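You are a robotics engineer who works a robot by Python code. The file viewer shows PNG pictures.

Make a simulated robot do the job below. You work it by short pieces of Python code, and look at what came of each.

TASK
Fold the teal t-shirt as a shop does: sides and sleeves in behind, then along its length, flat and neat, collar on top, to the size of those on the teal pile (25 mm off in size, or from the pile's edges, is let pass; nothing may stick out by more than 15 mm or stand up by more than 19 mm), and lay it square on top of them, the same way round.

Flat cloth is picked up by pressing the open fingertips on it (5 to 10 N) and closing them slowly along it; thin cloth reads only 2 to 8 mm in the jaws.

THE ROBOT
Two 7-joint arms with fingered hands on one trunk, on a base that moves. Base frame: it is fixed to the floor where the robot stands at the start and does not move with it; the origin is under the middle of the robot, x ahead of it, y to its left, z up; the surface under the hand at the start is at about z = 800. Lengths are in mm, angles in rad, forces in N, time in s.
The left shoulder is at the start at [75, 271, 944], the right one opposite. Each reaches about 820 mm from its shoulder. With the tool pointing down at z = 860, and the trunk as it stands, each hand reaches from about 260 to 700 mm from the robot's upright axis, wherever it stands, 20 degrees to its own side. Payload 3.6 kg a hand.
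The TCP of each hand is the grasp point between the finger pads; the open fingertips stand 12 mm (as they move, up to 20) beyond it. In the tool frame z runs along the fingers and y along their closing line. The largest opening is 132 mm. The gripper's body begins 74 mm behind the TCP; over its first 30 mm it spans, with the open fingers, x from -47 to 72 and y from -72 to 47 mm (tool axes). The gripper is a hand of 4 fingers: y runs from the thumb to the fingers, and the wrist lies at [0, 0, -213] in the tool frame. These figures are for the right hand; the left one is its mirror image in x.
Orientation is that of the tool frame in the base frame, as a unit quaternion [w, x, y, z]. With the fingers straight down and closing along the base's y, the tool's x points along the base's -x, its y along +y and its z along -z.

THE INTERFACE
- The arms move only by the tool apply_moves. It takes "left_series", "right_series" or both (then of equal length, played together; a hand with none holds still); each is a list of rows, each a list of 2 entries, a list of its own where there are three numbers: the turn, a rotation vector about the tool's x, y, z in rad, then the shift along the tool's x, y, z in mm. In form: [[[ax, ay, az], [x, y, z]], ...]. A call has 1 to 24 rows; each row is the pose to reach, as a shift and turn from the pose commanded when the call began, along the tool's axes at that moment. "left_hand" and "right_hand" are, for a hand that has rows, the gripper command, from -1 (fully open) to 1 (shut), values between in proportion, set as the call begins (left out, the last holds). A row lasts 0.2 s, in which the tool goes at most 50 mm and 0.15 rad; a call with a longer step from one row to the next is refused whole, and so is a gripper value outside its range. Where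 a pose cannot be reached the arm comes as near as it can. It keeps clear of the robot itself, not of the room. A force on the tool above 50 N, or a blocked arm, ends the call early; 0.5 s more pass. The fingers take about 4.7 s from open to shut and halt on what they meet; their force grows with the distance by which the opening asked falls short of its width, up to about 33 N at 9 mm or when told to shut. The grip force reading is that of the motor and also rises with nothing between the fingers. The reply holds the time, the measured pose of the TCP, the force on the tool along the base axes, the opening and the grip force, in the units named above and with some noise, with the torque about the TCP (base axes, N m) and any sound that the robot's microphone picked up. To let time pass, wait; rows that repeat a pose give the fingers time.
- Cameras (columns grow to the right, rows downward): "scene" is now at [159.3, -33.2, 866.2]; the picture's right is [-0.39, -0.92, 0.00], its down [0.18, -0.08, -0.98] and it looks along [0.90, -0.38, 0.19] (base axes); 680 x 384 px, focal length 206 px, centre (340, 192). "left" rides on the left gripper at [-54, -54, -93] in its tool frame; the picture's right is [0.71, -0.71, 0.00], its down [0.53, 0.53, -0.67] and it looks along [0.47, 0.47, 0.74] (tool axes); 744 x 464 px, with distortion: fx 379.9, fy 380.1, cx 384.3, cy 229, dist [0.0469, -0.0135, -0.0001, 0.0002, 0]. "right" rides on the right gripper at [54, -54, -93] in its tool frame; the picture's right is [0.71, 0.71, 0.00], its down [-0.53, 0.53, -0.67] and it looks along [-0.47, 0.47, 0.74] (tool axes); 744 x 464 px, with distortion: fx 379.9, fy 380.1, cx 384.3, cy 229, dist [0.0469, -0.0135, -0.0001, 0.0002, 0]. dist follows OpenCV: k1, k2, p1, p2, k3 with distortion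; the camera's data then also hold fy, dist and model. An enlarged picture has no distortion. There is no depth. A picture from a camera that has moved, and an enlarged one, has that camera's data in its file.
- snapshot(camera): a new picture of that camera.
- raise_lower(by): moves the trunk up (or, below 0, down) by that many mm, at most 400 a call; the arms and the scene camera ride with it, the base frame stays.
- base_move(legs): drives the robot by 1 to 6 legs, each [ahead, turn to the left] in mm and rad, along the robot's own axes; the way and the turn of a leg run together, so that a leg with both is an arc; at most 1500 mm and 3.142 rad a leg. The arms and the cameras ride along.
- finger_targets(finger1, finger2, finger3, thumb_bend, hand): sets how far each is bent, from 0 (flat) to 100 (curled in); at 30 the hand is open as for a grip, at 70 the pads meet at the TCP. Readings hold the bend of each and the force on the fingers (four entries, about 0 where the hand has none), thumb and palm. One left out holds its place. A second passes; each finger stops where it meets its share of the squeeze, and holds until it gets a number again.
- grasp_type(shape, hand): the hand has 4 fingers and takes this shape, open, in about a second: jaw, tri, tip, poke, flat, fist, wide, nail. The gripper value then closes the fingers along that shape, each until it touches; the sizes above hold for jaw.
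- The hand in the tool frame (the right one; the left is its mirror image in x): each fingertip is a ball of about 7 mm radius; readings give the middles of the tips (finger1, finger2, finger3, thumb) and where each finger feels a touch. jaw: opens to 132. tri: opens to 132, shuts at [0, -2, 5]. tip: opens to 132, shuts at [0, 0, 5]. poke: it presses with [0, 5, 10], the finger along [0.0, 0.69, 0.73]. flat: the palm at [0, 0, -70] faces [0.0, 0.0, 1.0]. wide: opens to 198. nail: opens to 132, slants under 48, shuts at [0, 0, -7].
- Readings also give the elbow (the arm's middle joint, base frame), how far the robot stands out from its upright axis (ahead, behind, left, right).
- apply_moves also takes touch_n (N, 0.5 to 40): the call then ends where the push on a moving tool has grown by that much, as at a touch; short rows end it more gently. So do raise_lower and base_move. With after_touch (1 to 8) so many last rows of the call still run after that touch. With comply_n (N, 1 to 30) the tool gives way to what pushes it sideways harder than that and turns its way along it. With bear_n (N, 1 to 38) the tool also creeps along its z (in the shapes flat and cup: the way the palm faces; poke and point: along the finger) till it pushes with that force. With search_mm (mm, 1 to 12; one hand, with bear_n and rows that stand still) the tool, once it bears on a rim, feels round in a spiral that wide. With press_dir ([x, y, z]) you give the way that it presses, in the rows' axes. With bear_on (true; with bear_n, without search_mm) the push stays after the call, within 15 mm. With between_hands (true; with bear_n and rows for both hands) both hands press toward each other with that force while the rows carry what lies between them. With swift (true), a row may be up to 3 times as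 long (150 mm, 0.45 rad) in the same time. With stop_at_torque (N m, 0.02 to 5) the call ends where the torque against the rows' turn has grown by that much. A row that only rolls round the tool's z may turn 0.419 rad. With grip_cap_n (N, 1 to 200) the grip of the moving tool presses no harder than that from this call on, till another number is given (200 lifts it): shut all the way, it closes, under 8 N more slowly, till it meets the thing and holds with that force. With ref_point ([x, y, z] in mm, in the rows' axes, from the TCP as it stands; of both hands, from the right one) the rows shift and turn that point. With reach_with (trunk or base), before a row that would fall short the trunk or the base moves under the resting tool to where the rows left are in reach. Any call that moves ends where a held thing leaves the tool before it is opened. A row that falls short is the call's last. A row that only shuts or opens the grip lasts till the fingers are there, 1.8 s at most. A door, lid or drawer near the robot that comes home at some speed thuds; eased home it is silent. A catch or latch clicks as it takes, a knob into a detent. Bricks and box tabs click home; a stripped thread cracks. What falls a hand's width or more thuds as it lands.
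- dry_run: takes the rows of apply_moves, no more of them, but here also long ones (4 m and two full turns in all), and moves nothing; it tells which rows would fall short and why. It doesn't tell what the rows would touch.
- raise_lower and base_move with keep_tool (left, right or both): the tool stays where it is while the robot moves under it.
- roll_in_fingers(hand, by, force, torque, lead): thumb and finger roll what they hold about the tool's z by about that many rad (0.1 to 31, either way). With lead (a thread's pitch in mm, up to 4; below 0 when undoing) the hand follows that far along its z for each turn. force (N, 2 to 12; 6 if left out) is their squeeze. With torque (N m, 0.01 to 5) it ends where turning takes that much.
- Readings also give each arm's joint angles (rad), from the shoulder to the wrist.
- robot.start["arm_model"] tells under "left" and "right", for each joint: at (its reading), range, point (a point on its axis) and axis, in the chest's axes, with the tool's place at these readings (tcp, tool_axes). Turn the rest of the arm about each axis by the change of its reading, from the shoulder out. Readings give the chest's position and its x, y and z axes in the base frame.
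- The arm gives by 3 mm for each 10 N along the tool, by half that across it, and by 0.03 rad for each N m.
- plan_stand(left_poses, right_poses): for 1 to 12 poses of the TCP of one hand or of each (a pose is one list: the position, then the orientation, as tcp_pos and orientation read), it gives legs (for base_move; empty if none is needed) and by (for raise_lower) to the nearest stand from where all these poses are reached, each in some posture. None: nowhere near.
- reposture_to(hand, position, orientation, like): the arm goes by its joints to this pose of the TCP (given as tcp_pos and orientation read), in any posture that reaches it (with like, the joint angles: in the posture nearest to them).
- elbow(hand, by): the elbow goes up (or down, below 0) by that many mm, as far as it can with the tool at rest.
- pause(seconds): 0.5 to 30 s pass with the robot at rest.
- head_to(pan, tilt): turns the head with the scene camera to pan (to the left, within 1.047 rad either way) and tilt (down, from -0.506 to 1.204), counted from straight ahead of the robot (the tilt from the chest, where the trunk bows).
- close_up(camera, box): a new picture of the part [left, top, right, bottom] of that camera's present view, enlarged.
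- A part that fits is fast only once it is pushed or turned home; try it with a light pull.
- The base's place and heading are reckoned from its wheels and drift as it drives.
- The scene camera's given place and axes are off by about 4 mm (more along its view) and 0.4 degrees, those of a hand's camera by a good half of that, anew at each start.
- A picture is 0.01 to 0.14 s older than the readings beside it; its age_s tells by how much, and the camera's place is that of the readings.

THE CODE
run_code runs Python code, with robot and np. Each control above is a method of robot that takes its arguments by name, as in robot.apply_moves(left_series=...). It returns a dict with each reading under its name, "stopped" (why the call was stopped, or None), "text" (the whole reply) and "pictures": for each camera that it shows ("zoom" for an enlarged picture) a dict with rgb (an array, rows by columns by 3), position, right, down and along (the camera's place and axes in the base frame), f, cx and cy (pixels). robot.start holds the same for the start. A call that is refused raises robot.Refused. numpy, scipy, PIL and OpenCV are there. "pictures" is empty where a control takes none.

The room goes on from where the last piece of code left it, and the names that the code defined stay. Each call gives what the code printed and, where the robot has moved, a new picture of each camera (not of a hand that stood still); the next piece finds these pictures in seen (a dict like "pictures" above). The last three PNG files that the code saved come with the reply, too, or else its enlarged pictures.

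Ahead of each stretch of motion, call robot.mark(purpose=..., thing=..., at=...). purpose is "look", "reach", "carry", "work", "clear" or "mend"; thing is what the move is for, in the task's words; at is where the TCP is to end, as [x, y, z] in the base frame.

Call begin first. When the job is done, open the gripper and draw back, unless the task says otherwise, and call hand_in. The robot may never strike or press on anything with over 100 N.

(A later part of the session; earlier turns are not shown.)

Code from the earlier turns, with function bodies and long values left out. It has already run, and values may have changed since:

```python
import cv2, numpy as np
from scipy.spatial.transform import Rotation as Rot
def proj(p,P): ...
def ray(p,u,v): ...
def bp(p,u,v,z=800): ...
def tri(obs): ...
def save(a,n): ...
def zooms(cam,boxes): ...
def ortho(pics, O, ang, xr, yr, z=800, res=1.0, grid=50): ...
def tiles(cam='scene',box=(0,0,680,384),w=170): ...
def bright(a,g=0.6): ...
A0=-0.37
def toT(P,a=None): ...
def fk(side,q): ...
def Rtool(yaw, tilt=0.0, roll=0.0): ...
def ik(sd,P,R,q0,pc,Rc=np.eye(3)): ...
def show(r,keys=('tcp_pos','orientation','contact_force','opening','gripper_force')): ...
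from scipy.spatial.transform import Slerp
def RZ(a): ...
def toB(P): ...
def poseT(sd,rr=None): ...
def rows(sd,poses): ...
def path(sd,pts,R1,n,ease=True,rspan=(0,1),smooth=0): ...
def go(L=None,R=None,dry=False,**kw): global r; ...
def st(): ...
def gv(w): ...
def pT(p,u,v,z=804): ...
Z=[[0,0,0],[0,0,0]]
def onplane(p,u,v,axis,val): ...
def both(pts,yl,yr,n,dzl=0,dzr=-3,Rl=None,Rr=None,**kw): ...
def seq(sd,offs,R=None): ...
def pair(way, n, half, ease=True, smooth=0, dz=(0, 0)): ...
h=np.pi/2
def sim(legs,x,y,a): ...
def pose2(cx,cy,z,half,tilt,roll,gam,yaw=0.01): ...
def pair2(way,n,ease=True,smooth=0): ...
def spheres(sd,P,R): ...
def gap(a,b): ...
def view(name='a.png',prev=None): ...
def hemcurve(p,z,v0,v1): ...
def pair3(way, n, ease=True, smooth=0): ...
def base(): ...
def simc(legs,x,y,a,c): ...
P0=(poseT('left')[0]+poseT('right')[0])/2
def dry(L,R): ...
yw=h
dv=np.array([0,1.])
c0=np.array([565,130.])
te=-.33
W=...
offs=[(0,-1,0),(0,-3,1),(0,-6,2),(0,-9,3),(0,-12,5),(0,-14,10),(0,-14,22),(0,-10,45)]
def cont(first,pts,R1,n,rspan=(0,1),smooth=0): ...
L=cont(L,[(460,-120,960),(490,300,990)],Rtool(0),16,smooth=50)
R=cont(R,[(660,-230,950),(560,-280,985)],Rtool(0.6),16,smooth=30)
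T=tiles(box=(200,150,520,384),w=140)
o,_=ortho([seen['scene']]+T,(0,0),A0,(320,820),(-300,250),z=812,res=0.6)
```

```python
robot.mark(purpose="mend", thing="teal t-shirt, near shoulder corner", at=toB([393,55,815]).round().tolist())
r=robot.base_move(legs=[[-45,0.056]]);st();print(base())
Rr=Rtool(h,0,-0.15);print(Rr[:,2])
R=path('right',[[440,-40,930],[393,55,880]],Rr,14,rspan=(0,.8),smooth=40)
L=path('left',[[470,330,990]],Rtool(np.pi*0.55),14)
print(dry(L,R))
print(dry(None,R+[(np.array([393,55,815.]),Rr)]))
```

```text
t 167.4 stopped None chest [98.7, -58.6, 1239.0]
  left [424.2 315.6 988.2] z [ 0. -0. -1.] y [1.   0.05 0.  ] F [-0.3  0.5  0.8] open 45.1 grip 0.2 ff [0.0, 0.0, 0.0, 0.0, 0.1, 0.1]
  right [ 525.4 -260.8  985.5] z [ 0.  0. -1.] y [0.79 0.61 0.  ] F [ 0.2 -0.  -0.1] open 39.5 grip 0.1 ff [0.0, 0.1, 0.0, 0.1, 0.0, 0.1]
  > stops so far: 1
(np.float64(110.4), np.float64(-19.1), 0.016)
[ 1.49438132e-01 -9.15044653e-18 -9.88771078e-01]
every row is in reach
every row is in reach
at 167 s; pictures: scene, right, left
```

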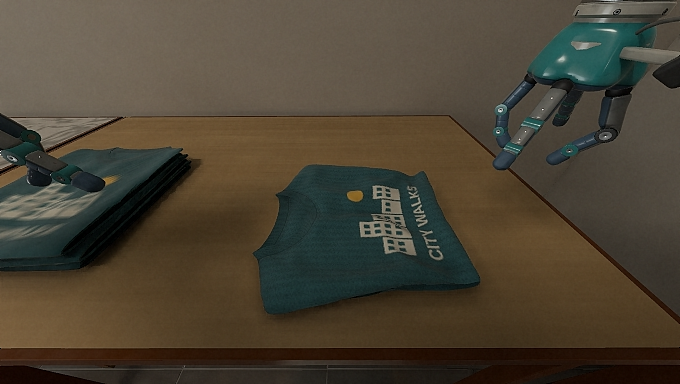

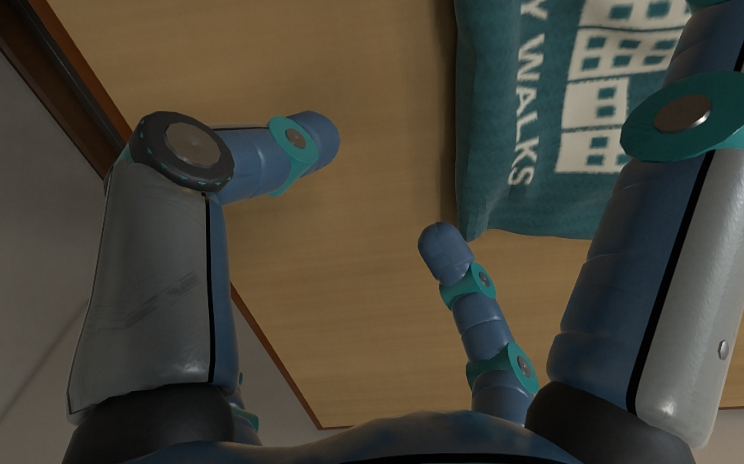

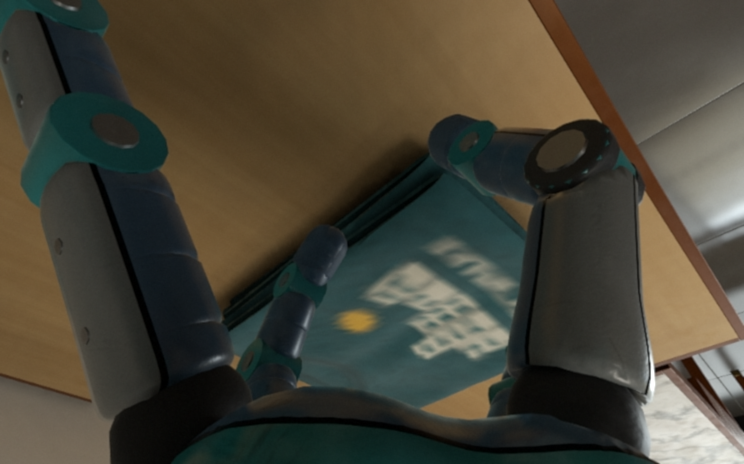

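```python
T=tiles(box=(240,150,500,330),w=140);S9=dict(seen)
zc9=robot.close_up(camera='scene',box=[240,250,400,340])['pictures']['zoom']
o,_=ortho([seen['scene']]+T,(0,0),A0,(320,820),(-300,250),z=812,res=0.6)
go(None,R)
o2,_=ortho([seen['right']],(0,0),A0,(320,820),(-300,250),z=812,res=0.6)
save(np.hstack([o[:,:650],o2[:,:650]]),'o1.png');save(bright(zc9['rgb'],.45),'a.png')
```

```text
t 170.8 stopped None chest [101.3, -59.6, 1238.9]
  left [427.2 315.4 987.3] z [-0. -0. -1.] y [ 1.    0.05 -0.  ] F [0.4 0.3 0. ] open 45.1 grip 0.0 ff [0.0, 0.0, 0.0, 0.0, 0.0, 0.0]
  right [395.   55.3 880. ] z [ 0.14  0.   -0.99] y [0.01 1.   0.  ] F [ 0.6  0.2 -0.1] open 39.5 grip 0.1 ff [0.1, 0.0, 0.0, 0.1, 0.1, 0.1]
  > right joints allow a turn about the tool's z of: [2.094, -3.491]
  > stops so far: 1
at 171 s; pictures: scene, right, o1.png, a.png
```

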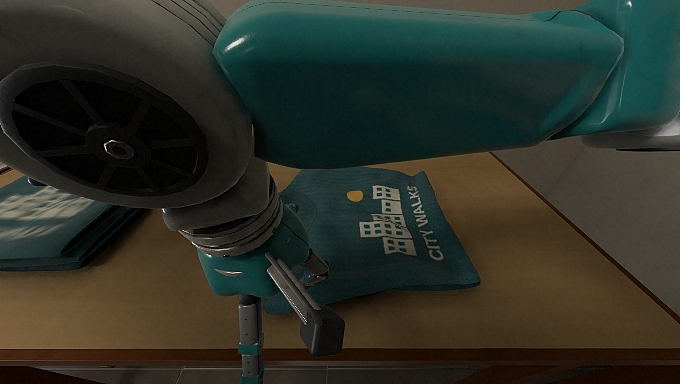

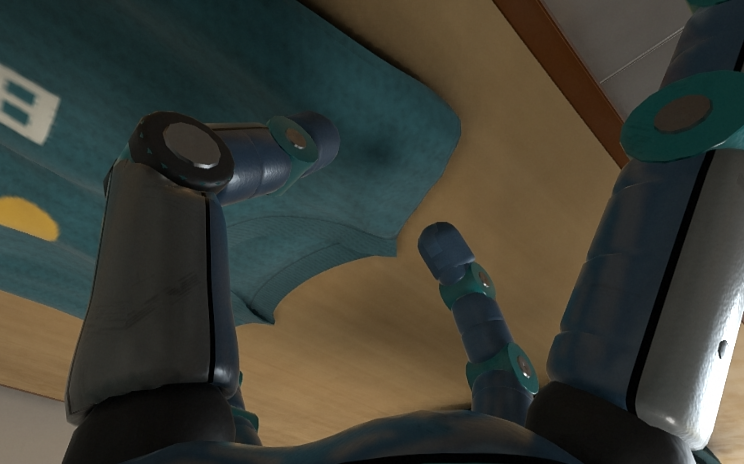

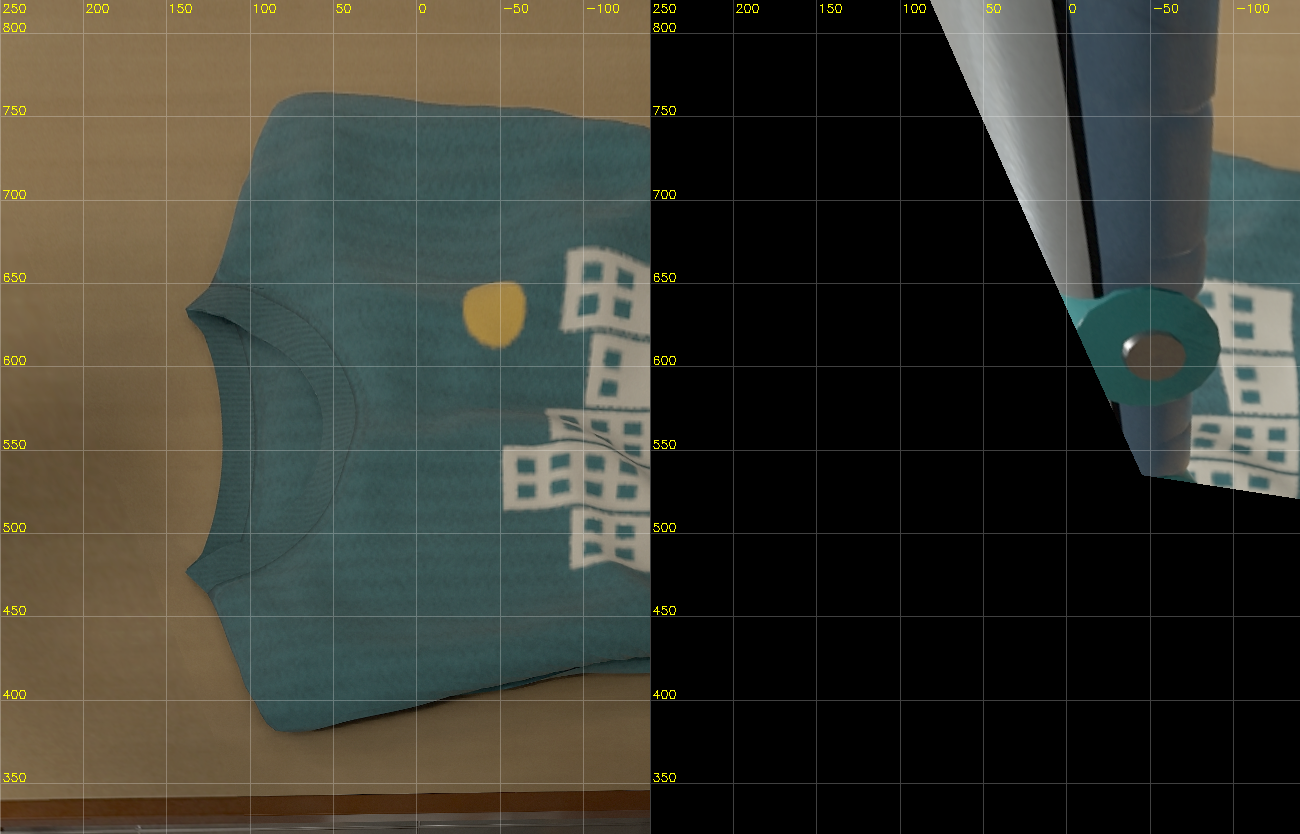

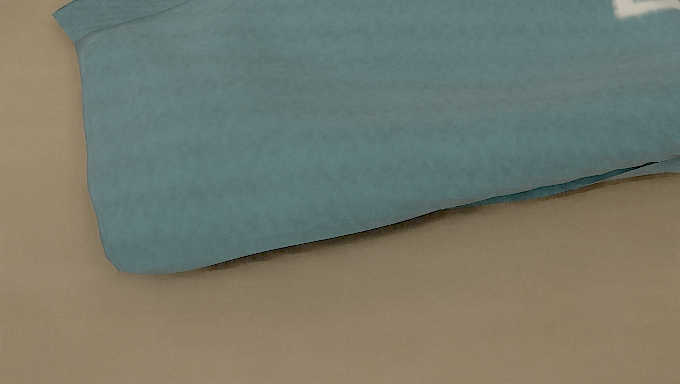

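```python
R10=seen['right']
zr=robot.close_up(camera='right',box=[250,0,520,170])['pictures']['zoom']
save(cv2.resize(bright(zr['rgb'],.42),None,fx=1.6,fy=1.6,interpolation=cv2.INTER_CUBIC),'a.png')
for n,obs in dict(neck=[(R10,396,256),(zc9,53,13)],corner=[(R10,460,120),(zc9,120,270)]).items():
    X,e=tri(obs);print(n,toT(X).round(),np.round(e,1))
for z in(803,812,822): print(z,[pT(R10,u,v,z)[:2].tolist() for u,v in((460,120),(440,97),(400,70),(350,38),(300,2),(430,188))],'| scene',[pT(zc9,u,v,z)[:2].tolist() for u,v in((120,270),(200,268),(330,238),(450,211),(560,193),(675,172))])
```

```text
neck [490. 148. 794.] [0.3 0.3]
corner [390.  91. 791.] [0. 0.]
803 [[385.2, 85.0], [384.7, 69.7], [389.4, 48.4], [395.3, 24.8], [399.5, 2.8], [423.5, 108.1]] | scene [[385.3, 87.3], [386.3, 60.7], [396.3, 17.9], [405.8, -23.4], [412.6, -62.8], [420.6, -105.4]]
812 [[382.0, 80.3], [381.5, 65.9], [385.9, 45.8], [391.5, 23.5], [395.5, 2.7], [418.2, 102.2]] | scene [[382.1, 84.4], [383.1, 58.5], [392.9, 17.0], [402.1, -23.2], [408.7, -61.5], [416.5, -102.9]]
822 [[378.5, 75.2], [378.0, 61.7], [382.1, 42.9], [387.3, 22.1], [391.1, 2.6], [412.3, 95.6]] | scene [[378.6, 81.2], [379.6, 56.1], [389.0, 15.9], [398.0, -23.0], [404.3, -60.0], [411.9, -100.1]]
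at 171 s; pictures: a.png
```

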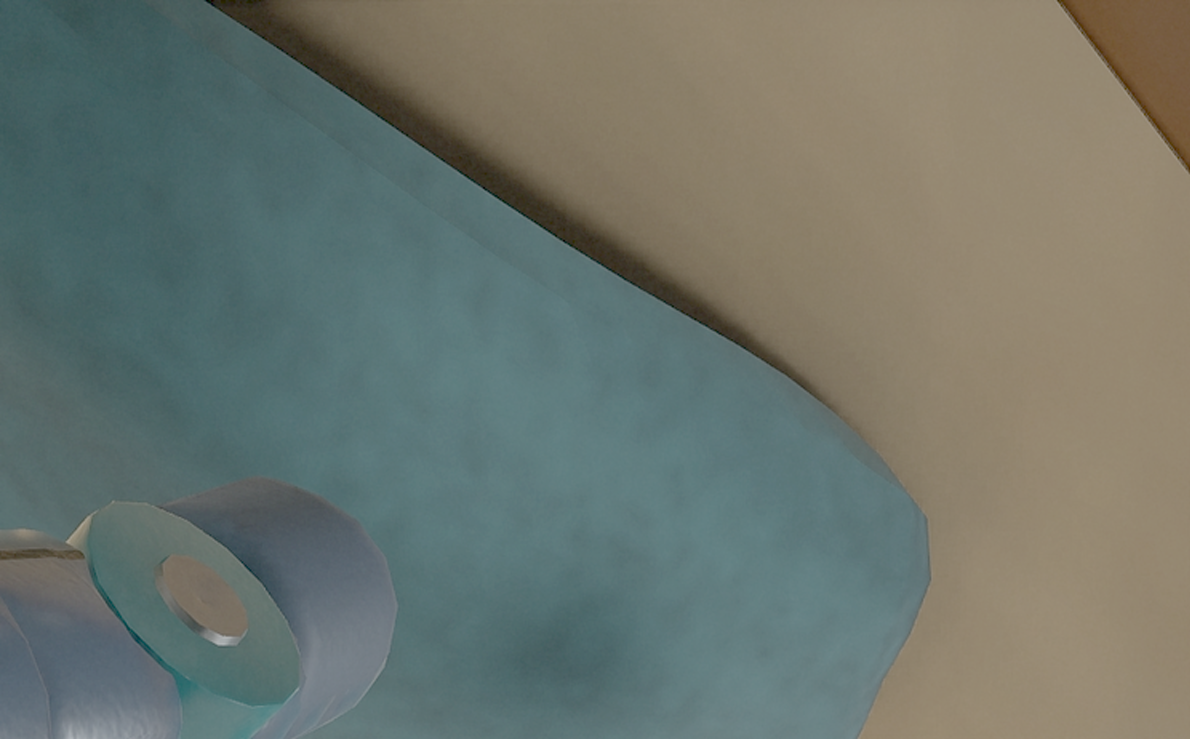

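```python
Rr=Rtool(h+0.1,0,-0.15)
go(None,path('right',[[391.5,55,829]],Rr,4))
r=robot.apply_moves(right_series=[Z]*7,bear_n=6);st()
r=robot.apply_moves(right_series=[Z]*9,bear_n=6,right_hand=1);st()
P,_=poseT('right')
go(None,path('right',[P+[0,-3,30],P+[3,-25,85]],Rr,6))
zr=robot.close_up(camera='scene',box=[200,200,480,358])['pictures']['zoom']
save(bright(zr['rgb'],.45),'a.png')
```

```text
t 172.1 stopped None chest [101.3, -59.5, 1238.9]
  left [427.2 315.4 987.3] z [-0. -0. -1.] y [ 1.    0.05 -0.  ] F [ 0.2  0.3 -0.1] open 45.1 grip 0.2 ff [0.0, 0.0, 0.1, 0.0, 0.0, 0.0]
  right [392.   54.8 828.5] z [ 0.16  0.02 -0.99] y [-0.11  0.99  0.  ] F [ 0.3  0.2 -0.1] open 39.5 grip 0.0 ff [0.0, 0.0, 0.0, 0.0, 0.0, 0.0]
  > right joints allow a turn about the tool's z of: [2.094, -3.316]
  > stops so far: 1
t 173.7 stopped None chest [101.1, -59.5, 1238.9]
  left [427.1 315.4 987.4] z [-0. -0. -1.] y [ 1.    0.05 -0.  ] F [ 0.3  0.  -0.2] open 45.1 grip 0.0 ff [0.0, 0.1, 0.1, 0.1, 0.1, 0.1]
  right [393.8  55.2 815.5] z [ 0.16  0.02 -0.99] y [-0.11  0.99  0.  ] F [0.7 0.1 2.7] open 39.7 grip 0.3 ff [0.0, 0.0, 0.1, 0.0, 0.0, 0.0]
  > right joints allow a turn about the tool's z of: [2.094, -3.142]
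  > stops so far: 1
t 177.7 stopped None chest [100.8, -59.5, 1238.9]
  left [426.5 315.4 987.6] z [-0. -0. -1.] y [ 1.    0.05 -0.  ] F [0.4 0.3 0.1] open 45.1 grip 0.0 ff [0.0, 0.0, 0.0, 0.0, 0.1, 0.0]
  right [394.3  54.8 812.4] z [ 0.16  0.02 -0.99] y [-0.11  0.99  0.  ] F [-0.1 -1.   5.9] open 12.2 grip 33.1 ff [0.0, 0.1, 0.0, 0.0, 0.0, 0.0]
  > right joints allow a turn about the tool's z of: [2.094, -3.142]
  > stops so far: 1
t 180.0 stopped None chest [101.3, -59.5, 1238.8]
  left [426.9 315.5 987.4] z [-0. -0. -1.] y [ 1.    0.05 -0.  ] F [0.3 0.2 0.1] open 45.1 grip 0.0 ff [0.1, 0.1, 0.1, 0.0, 0.0, 0.0]
  right [399.1  30.2 893.8] z [ 0.14  0.01 -0.99] y [-0.1   0.99 -0.  ] F [ 0.5  0.2 -0.4] open 12.2 grip 32.8 ff [0.0, 0.0, 0.0, 0.0, 0.1, 0.0]
  > right joints allow a turn about the tool's z of: [3.142, -3.491]
  > stops so far: 1
at 180 s; pictures: scene, right, a.png
```

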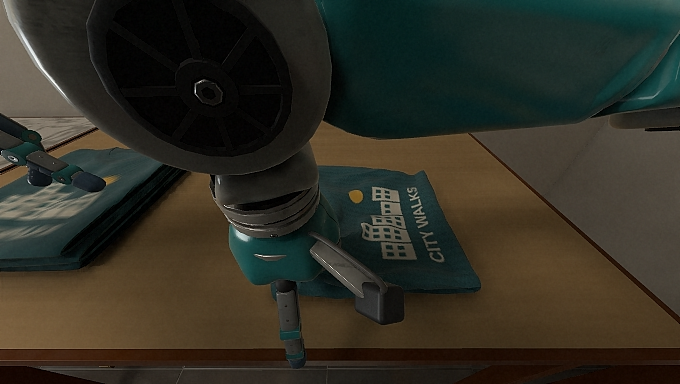

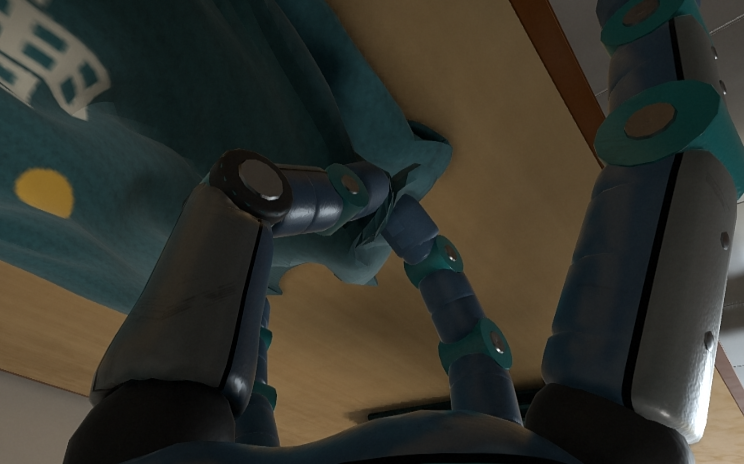

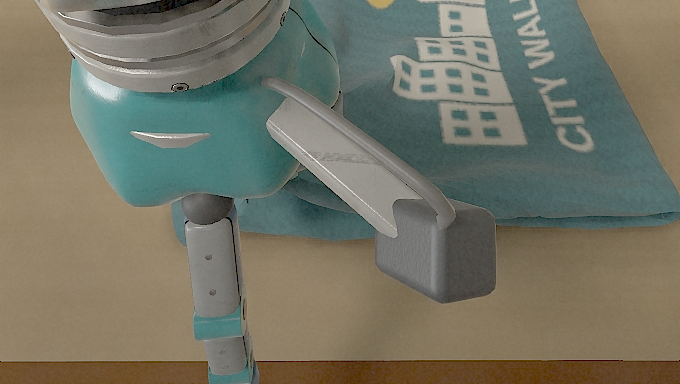

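```python
zr=robot.close_up(camera='right',box=[270,90,520,310])['pictures']['zoom']
save(cv2.resize(bright(zr['rgb'],.42),None,fx=1.6,fy=1.6,interpolation=cv2.INTER_CUBIC),'a.png')
print(r['right_fingertips'],r['right_bend'])
print('hem corner',pT(seen['right'],452,148,806),pT(seen['right'],410,120,806))
```

```text
[[74.4, 0.2, 3.9], [-0.5, 6.1, 2.2], [-75.8, 0.5, 3.5], [1.0, -7.0, 2.5]] [28.0, 72.0, 27.0, 67.0]
hem corner [401.5  76.  806. ] [409.8  49.2 806. ]
at 180 s; pictures: a.png
```

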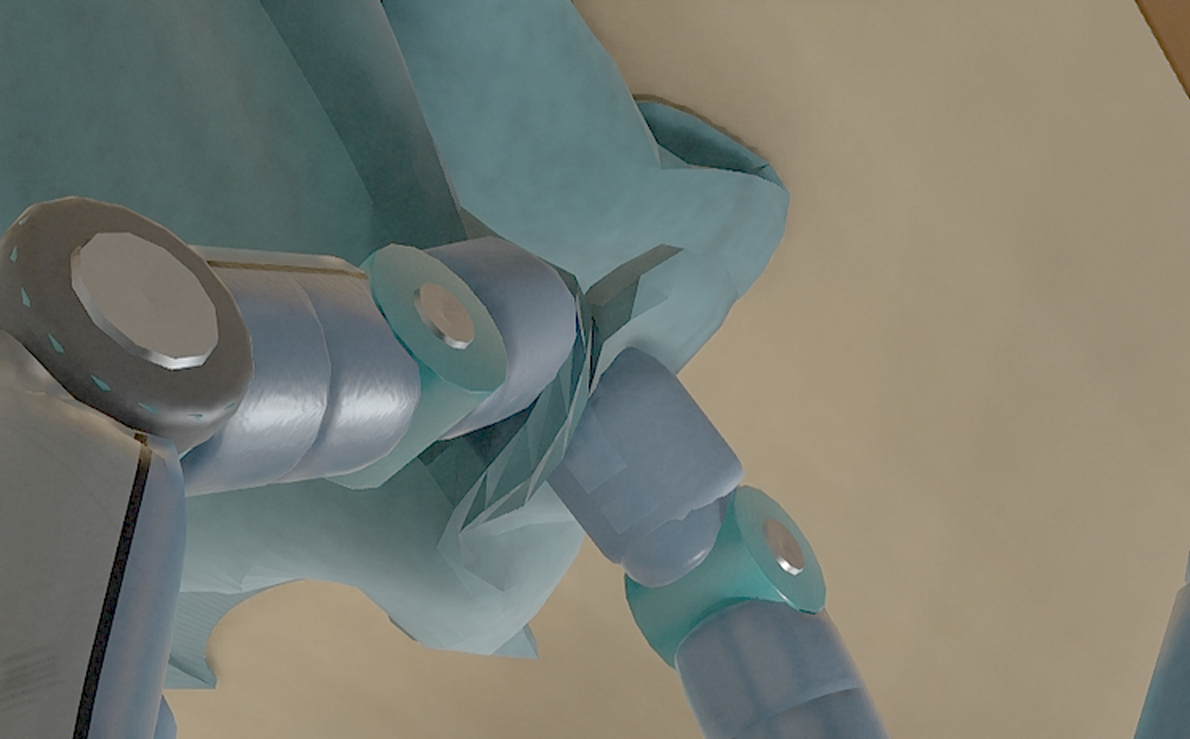

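```python
robot.mark(purpose="mend", thing="teal t-shirt, open the cross fold", at=toB([415,-470,930]).round().tolist())
R=path('right',[[410,-60,995],[420,-160,1050],[425,-260,1060],[425,-380,1020],[420,-470,930]],Rtool(0,0,0.7),24,smooth=30)
L=path('left',[[430,260,965]],Rtool(0),24)
print(dry(L,R));go(L,R)
T=tiles(box=(200,130,680,350),w=170);S10=dict(r['pictures'])
o,_=ortho([S10['scene']]+T,(0,0),A0,(320,860),(-540,250),z=810,res=0.7)
save(o,'o1.png')
```

```text
every row is in reach
t 185.9 stopped None chest [101.1, -59.5, 1238.8]
  left [429.4 259.8 965.3] z [ 0. -0. -1.] y [1. 0. 0.] F [0.3 0.2 0.1] open 45.1 grip 0.0 ff [0.0, 0.0, 0.0, 0.0, 0.0, 0.0]
  right [ 417.7 -469.7  931. ] z [ 0.    0.64 -0.77] y [ 1. -0. -0.] F [ 0.7 -0.5 -3.6] open 11.8 grip 33.2 ff [0.1, 0.1, 0.1, 0.0, 0.0, 0.0]
  > left joints allow a turn about the tool's z of: [1.222, -4.712]
  > right joints allow a turn about the tool's z of: [3.316, -2.967]
  > stops so far: 1
Traceback (most recent call last):
  File "code62", line 7, in <module>
    o,_=ortho([S10['scene']]+T,(0,0),A0,(320,860),(-540,250),z=810,res=0.7)
               ~~~^^^^^^^^^
KeyError: 'scene'
at 186 s; pictures: scene, right, left, 259_zoom.png, 260_zoom.png, 261_zoom.png
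```

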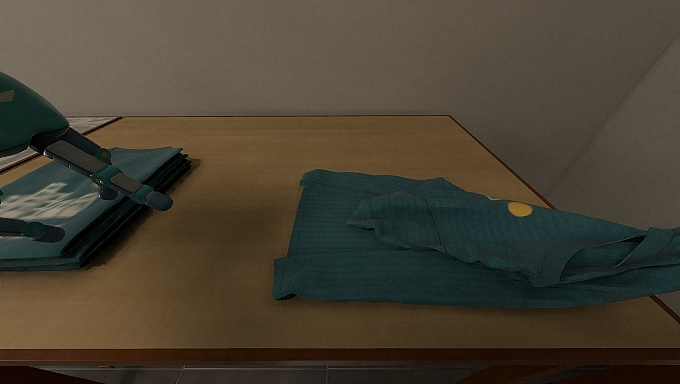

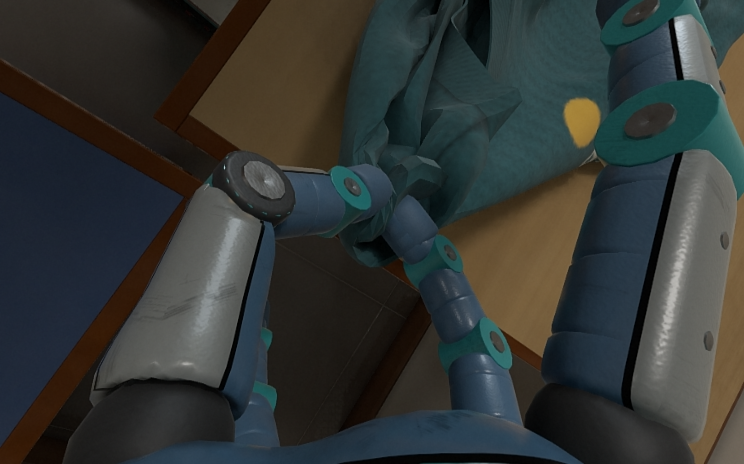

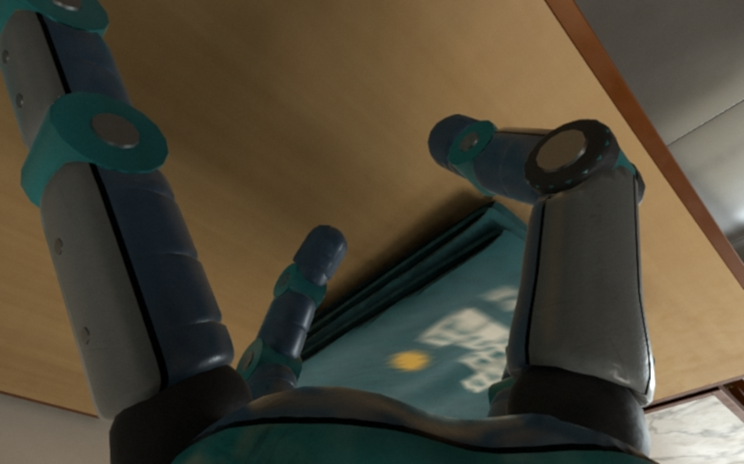

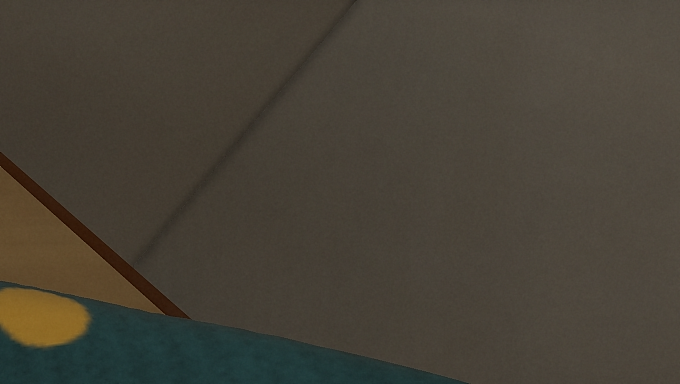

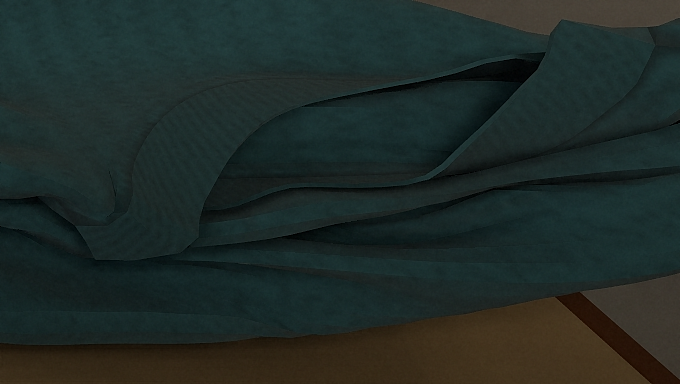

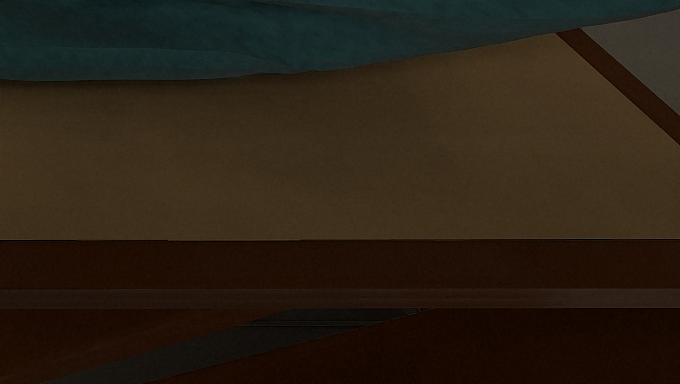

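```python
S10=dict(seen)
o,_=ortho([S10['scene']]+T,(0,0),A0,(320,860),(-540,250),z=810,res=0.7)
save(o,'o1.png')
zr=robot.close_up(camera='right',box=[300,0,620,280])['pictures']['zoom']
zs=robot.close_up(camera='scene',box=[255,235,368,310])['pictures']['zoom']
save(cv2.resize(bright(zr['rgb'],.45),None,fx=1.6,fy=1.6,interpolation=cv2.INTER_CUBIC),'a.png');save(bright(zs['rgb'],.45),'b.png')
```

```text
at 186 s; pictures: o1.png, a.png, b.png
```

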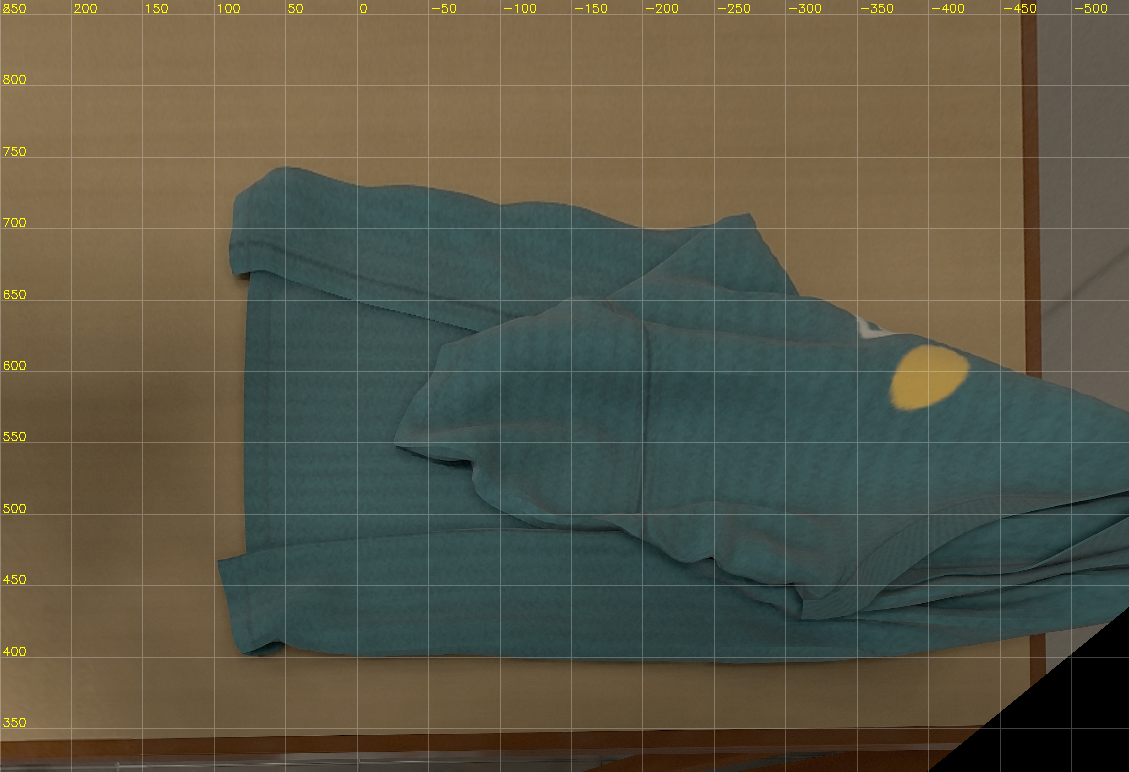

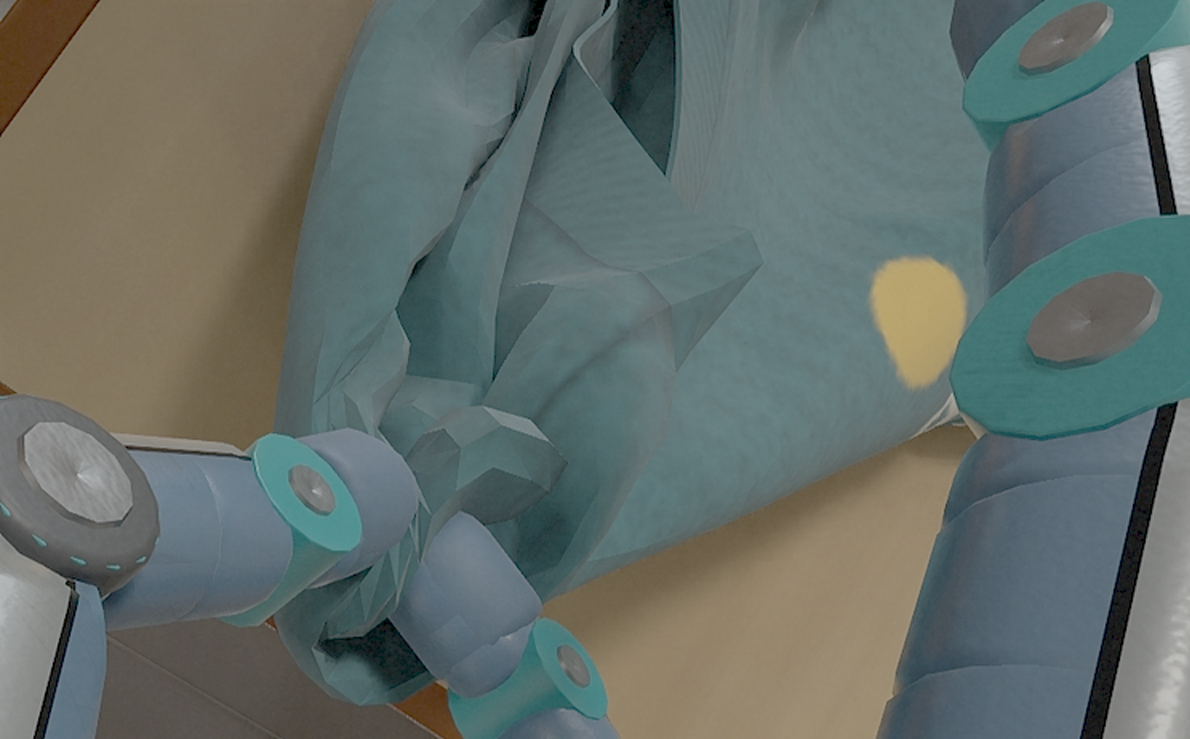

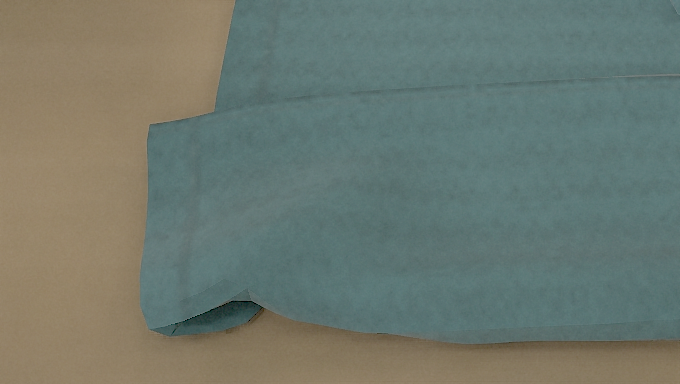

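```python
robot.mark(purpose="mend", thing="teal t-shirt, near hem corner", at=toB([438,62,816]).round().tolist())
L=path('left',[[436,90,900],[438,62,865],[438,62,831]],Rtool(0),10,smooth=25)
print(dry(L,None));go(L,None,left_hand=gv(40))
r=robot.apply_moves(left_series=[Z]*8,bear_n=7);st()
r=robot.apply_moves(left_series=[Z]*9,bear_n=7,left_hand=1);st()
```

```text
every row is in reach
t 188.8 stopped None chest [101.2, -59.5, 1238.1]
  left [438.8  62.1 831.4] z [ 0.  0. -1.] y [1. 0. 0.] F [-0.2  0.8 -0.1] open 40.5 grip 0.1 ff [0.0, 0.1, 0.0, 0.0, 0.1, 0.0]
  right [ 417.5 -469.7  931.5] z [ 0.    0.64 -0.77] y [ 1. -0. -0.] F [ 0.5 -0.5 -3.6] open 11.8 grip 33.5 ff [0.1, 0.0, 0.0, 0.1, 0.0, 0.0]
  > left joints allow a turn about the tool's z of: [1.745, -5.236]
  > stops so far: 1
t 190.8 stopped None chest [100.9, -59.5, 1238.1]
  left [439.   61.9 816.3] z [ 0. -0. -1.] y [1. 0. 0.] F [1.  0.6 6.8] open 41.2 grip 0.1 ff [0.0, 0.0, 0.0, 0.1, 0.1, 0.1]
  right [ 417.3 -469.8  931.5] z [ 0.    0.64 -0.77] y [ 1. -0. -0.] F [ 0.5 -0.7 -3.6] open 11.8 grip 33.2 ff [0.1, 0.1, 0.0, 0.0, 0.0, 0.1]
  > left joints allow a turn about the tool's z of: [1.745, -5.236]
  > stops so far: 1
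t 195.7 stopped None chest [100.5, -59.3, 1238.2]
  left [439.1  61.4 814.3] z [ 0. -0. -1.] y [1. 0. 0.] F [0.  0.4 7.8] open 11.7 grip 32.8 ff [0.0, 0.1, 0.0, 0.0, 0.0, 0.1]
  right [ 417.  -469.8  931.7] z [ 0.    0.64 -0.77] y [ 1. -0. -0.] F [ 0.4 -0.8 -3.6] open 11.8 grip 33.3 ff [0.1, 0.0, 0.1, 0.1, 0.0, 0.0]
  > left joints allow a turn about the tool's z of: [1.745, -5.236]
  > stops so far: 1
at 196 s; pictures: scene, left
```

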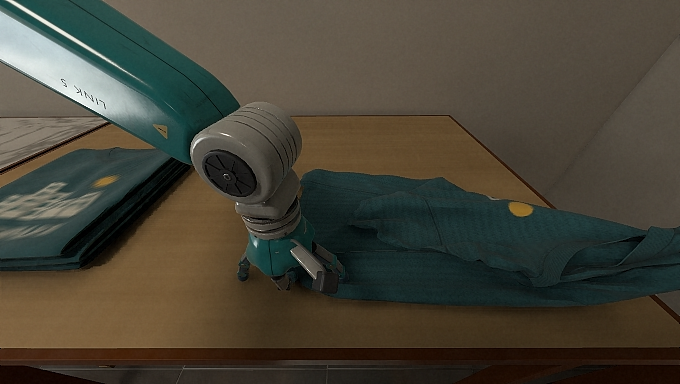

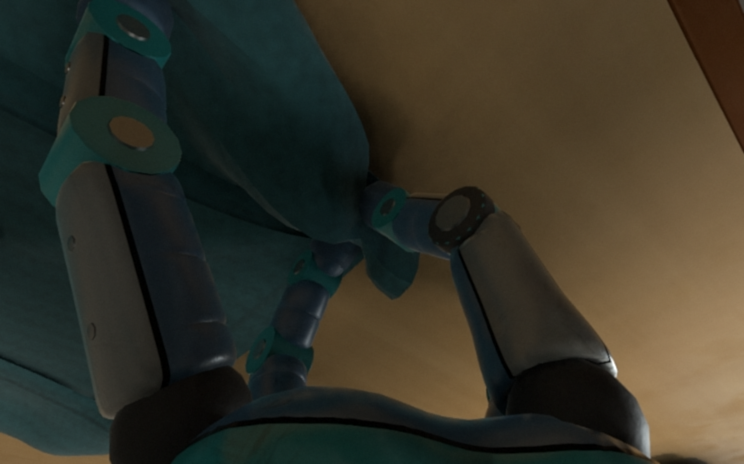

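```python
robot.mark(purpose="mend", thing="teal t-shirt, hang it so the far side unrolls", at=toB([670,-378,1400]).round().tolist())
L=path('left',[[450,80,900],[530,170,1110]],Rtool(0,0.25,-0.15),14,smooth=40)
R=path('right',[[440,-462,1000],[530,-398,1180]],Rtool(0,0.25,0.65),14,smooth=40)
print(dry(L,R));go(L,R)
```

```text
every row is in reach
t 199.8 stopped None chest [101.2, -59.7, 1238.6]
  left [ 529.5  169.3 1106.3] z [ 0.24 -0.15 -0.96] y [ 0.97 -0.    0.25] F [-0.2 -0.6 -0.5] open 11.1 grip 32.7 ff [0.0, 0.0, 0.1, 0.0, 0.0, 0.0]
  right [ 529.8 -399.  1180. ] z [ 0.2   0.61 -0.77] y [0.97 0.   0.25] F [ 0.6  0.2 -4.1] open 11.8 grip 33.2 ff [0.0, 0.0, 0.0, 0.1, 0.1, 0.0]
  > left joints allow a turn about the tool's z of: [1.047, -4.887]
  > right joints allow a turn about the tool's z of: [2.793, -3.491]
  > stops so far: 1
at 200 s; pictures: scene, right, left
```

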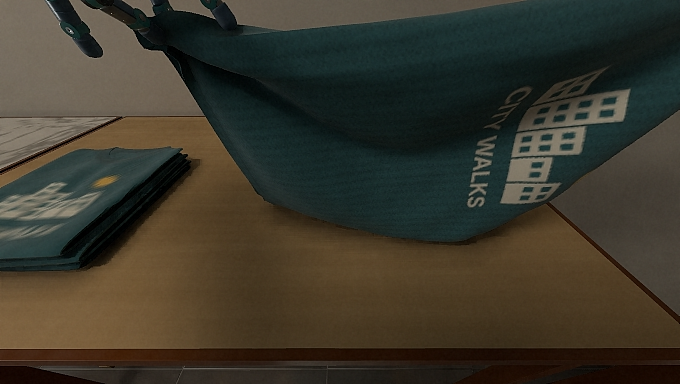

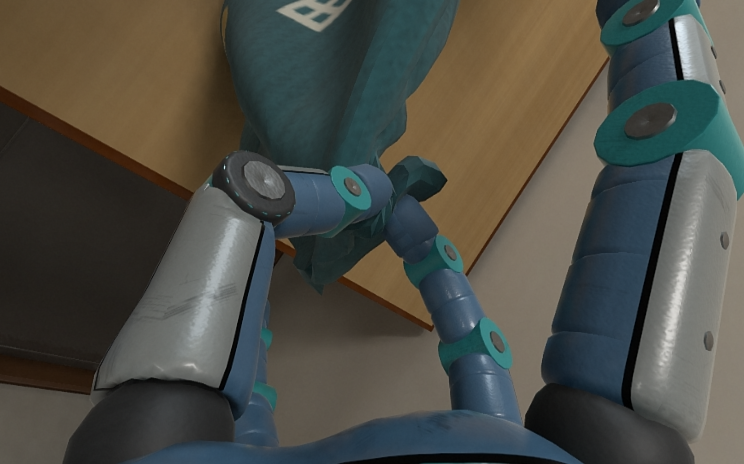

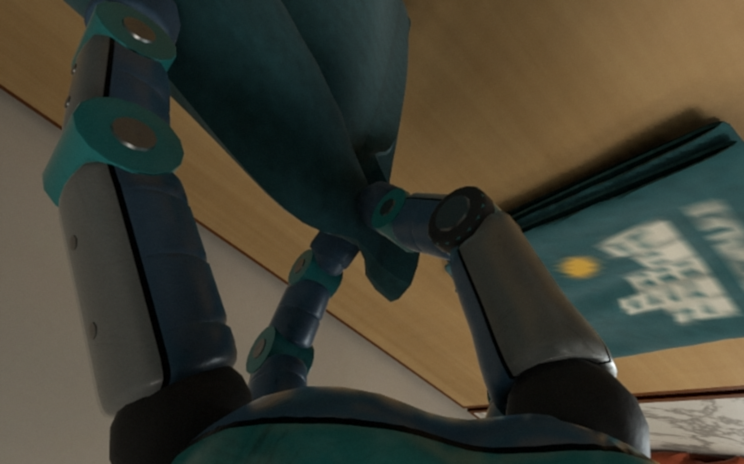

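```python
L=path('left',[[670,205,1335]],Rtool(0,0.55,-0.3),14)
R=path('right',[[670,-378,1405]],Rtool(0,0.6,0.6),14)
print(dry(L,R));go(L,R)
r=robot.head_to(pan=-0.1,tilt=0.35)
def big(name='a.png',box=[110,20,620,308],g=.55):
    z=robot.close_up(camera='scene',box=box)['pictures']['zoom']
    save(cv2.resize(bright(z['rgb'],g),None,fx=2,fy=2,interpolation=cv2.INTER_CUBIC),name);return z
zE=big(box=[60,0,680,350])
```

```text
every row is in reach
t 203.5 stopped None chest [101.3, -59.8, 1238.9]
  left [ 670.2  205.  1335.3] z [ 0.5  -0.3  -0.81] y [0.85 0.   0.53] F [-0.3 -1.2 -0.4] open 11.0 grip 33.0 ff [0.0, 0.0, 0.0, 0.0, 0.0, 0.0]
  right [ 670.7 -377.8 1405.2] z [ 0.47  0.57 -0.68] y [ 0.83 -0.    0.56] F [ 0.7  0.9 -4.1] open 11.8 grip 33.2 ff [0.0, 0.0, 0.0, 0.1, 0.1, 0.0]
  > left joints allow a turn about the tool's z of: [0.524, -5.934]
  > right joints allow a turn about the tool's z of: [2.793, -3.142]
  > stops so far: 1
at 205 s; pictures: scene, right, left, a.png
```

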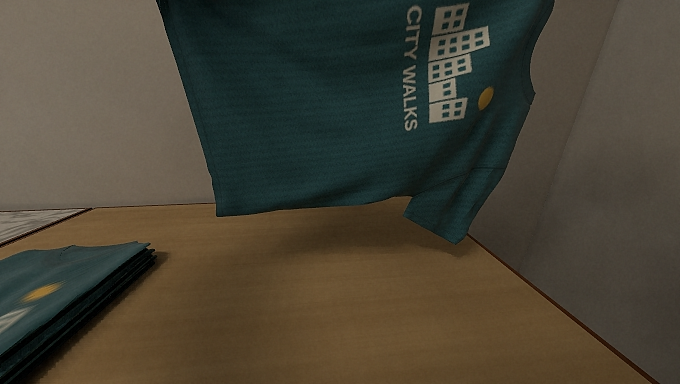

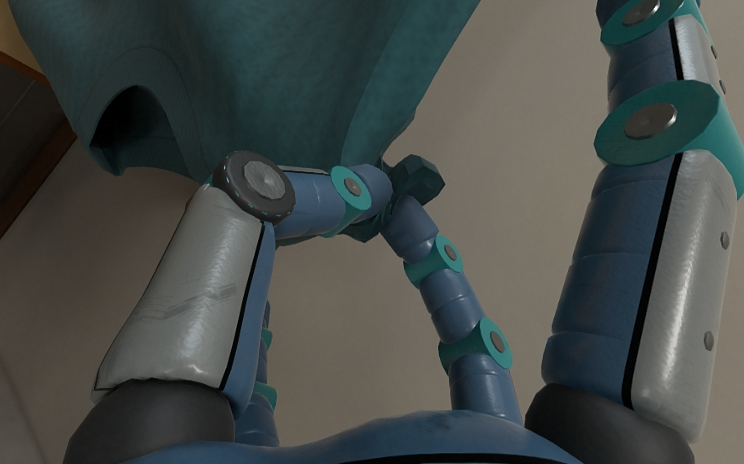

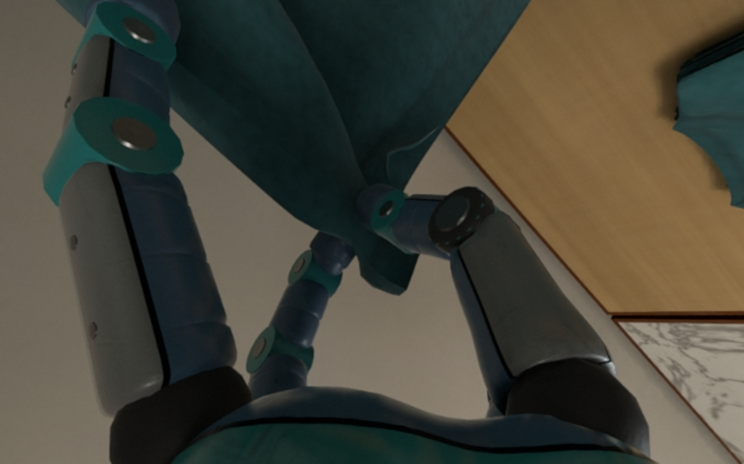

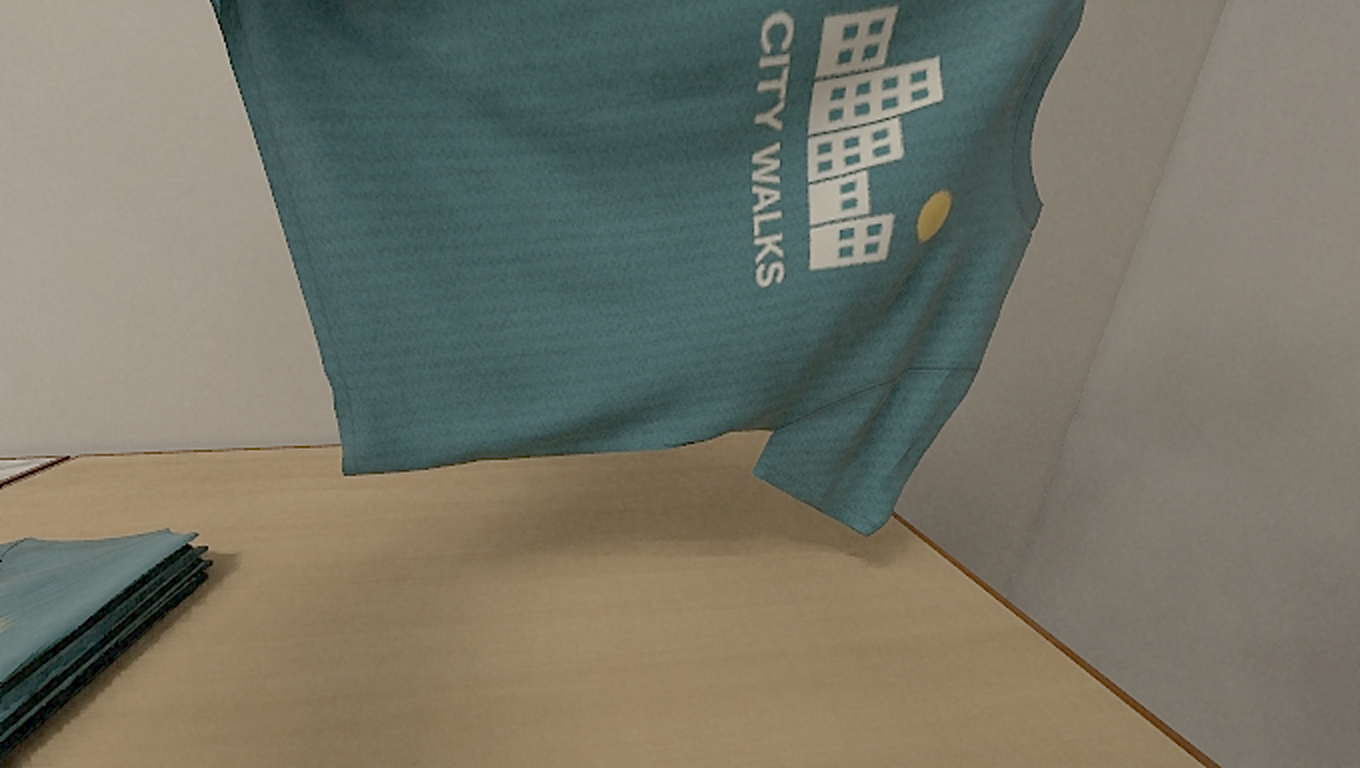

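```python
pts=dict(hemc=(344,474),seam1=(480,462),seam2=(660,448),armpit=(772,430),slcorner=(754,475),sltip=(868,536),shseam=(978,372),necktip=(1042,205),necktop=(1083,20),sun=(934,215),S=(768,285),C=(775,14),hemtop=(212,0))
for X in(665,690,715):
    print(X,{k:onplane(zE,u/2,v/2,0,X)[1:].round().tolist() for k,(u,v) in pts.items()})
print('shadow tip',pT(zE,880/2,562/2,800))
o=toT(zE['position']);print(o)
```

```text
665 {'hemc': [184.0, 972.0], 'seam1': [64.0, 979.0], 'seam2': [-101.0, 986.0], 'armpit': [-207.0, 1001.0], 'slcorner': [-195.0, 954.0], 'sltip': [-327.0, 877.0], 'shseam': [-399.0, 1053.0], 'necktip': [-414.0, 1194.0], 'necktop': [-403.0, 1317.0], 'sun': [-321.0, 1186.0], 'S': [-187.0, 1132.0], 'C': [-170.0, 1312.0], 'hemtop': [198.0, 1307.0]}
690 {'hemc': [198.0, 960.0], 'seam1': [70.0, 967.0], 'seam2': [-106.0, 975.0], 'armpit': [-219.0, 991.0], 'slcorner': [-206.0, 941.0], 'sltip': [-347.0, 859.0], 'shseam': [-424.0, 1046.0], 'necktip': [-439.0, 1197.0], 'necktop': [-428.0, 1327.0], 'sun': [-340.0, 1188.0], 'S': [-198.0, 1130.0], 'C': [-180.0, 1323.0], 'hemtop': [212.0, 1317.0]}
715 {'hemc': [211.0, 948.0], 'seam1': [76.0, 956.0], 'seam2': [-111.0, 964.0], 'armpit': [-231.0, 981.0], 'slcorner': [-217.0, 928.0], 'sltip': [-367.0, 840.0], 'shseam': [-448.0, 1039.0], 'necktip': [-465.0, 1199.0], 'necktop': [-452.0, 1338.0], 'sun': [-360.0, 1190.0], 'S': [-208.0, 1129.0], 'C': [-189.0, 1333.0], 'hemtop': [227.0, 1327.0]}
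shadow tip [ 716.7 -391.6  800. ]
[ 283.71045229  -25.74838372 1155.2       ]
at 205 s; pictures: none, as the robot has not moved
```

```python
robot.mark(purpose="work", thing="teal t-shirt, fold one side and sleeve in behind", at=toB([690,-384,880]).round().tolist())
L=path('left',[[670,208,1337]],Rtool(0,0.55,-0.3),5)
R=path('right',[[670,-384,1363]],Rtool(0,0.55,0.6),5)
go(L,R)
zE=big(box=[60,0,680,350])
```

```text
t 206.2 stopped None chest [101.5, -59.9, 1238.7]
  left [ 670.5  207.5 1337.1] z [ 0.5  -0.3  -0.82] y [0.86 0.   0.52] F [-0.1 -1.7 -0.9] open 11.0 grip 33.3 ff [0.0, 0.1, 0.0, 0.0, 0.1, 0.1]
  right [ 670.7 -383.8 1363.2] z [ 0.43  0.56 -0.7 ] y [ 0.85 -0.    0.52] F [ 0.7  1.3 -3.8] open 11.8 grip 32.6 ff [0.1, 0.1, 0.0, 0.0, 0.1, 0.0]
  > left joints allow a turn about the tool's z of: [0.524, -5.934]
  > right joints allow a turn about the tool's z of: [2.793, -3.142]
  > stops so far: 1
at 206 s; pictures: scene, right, a.png
```

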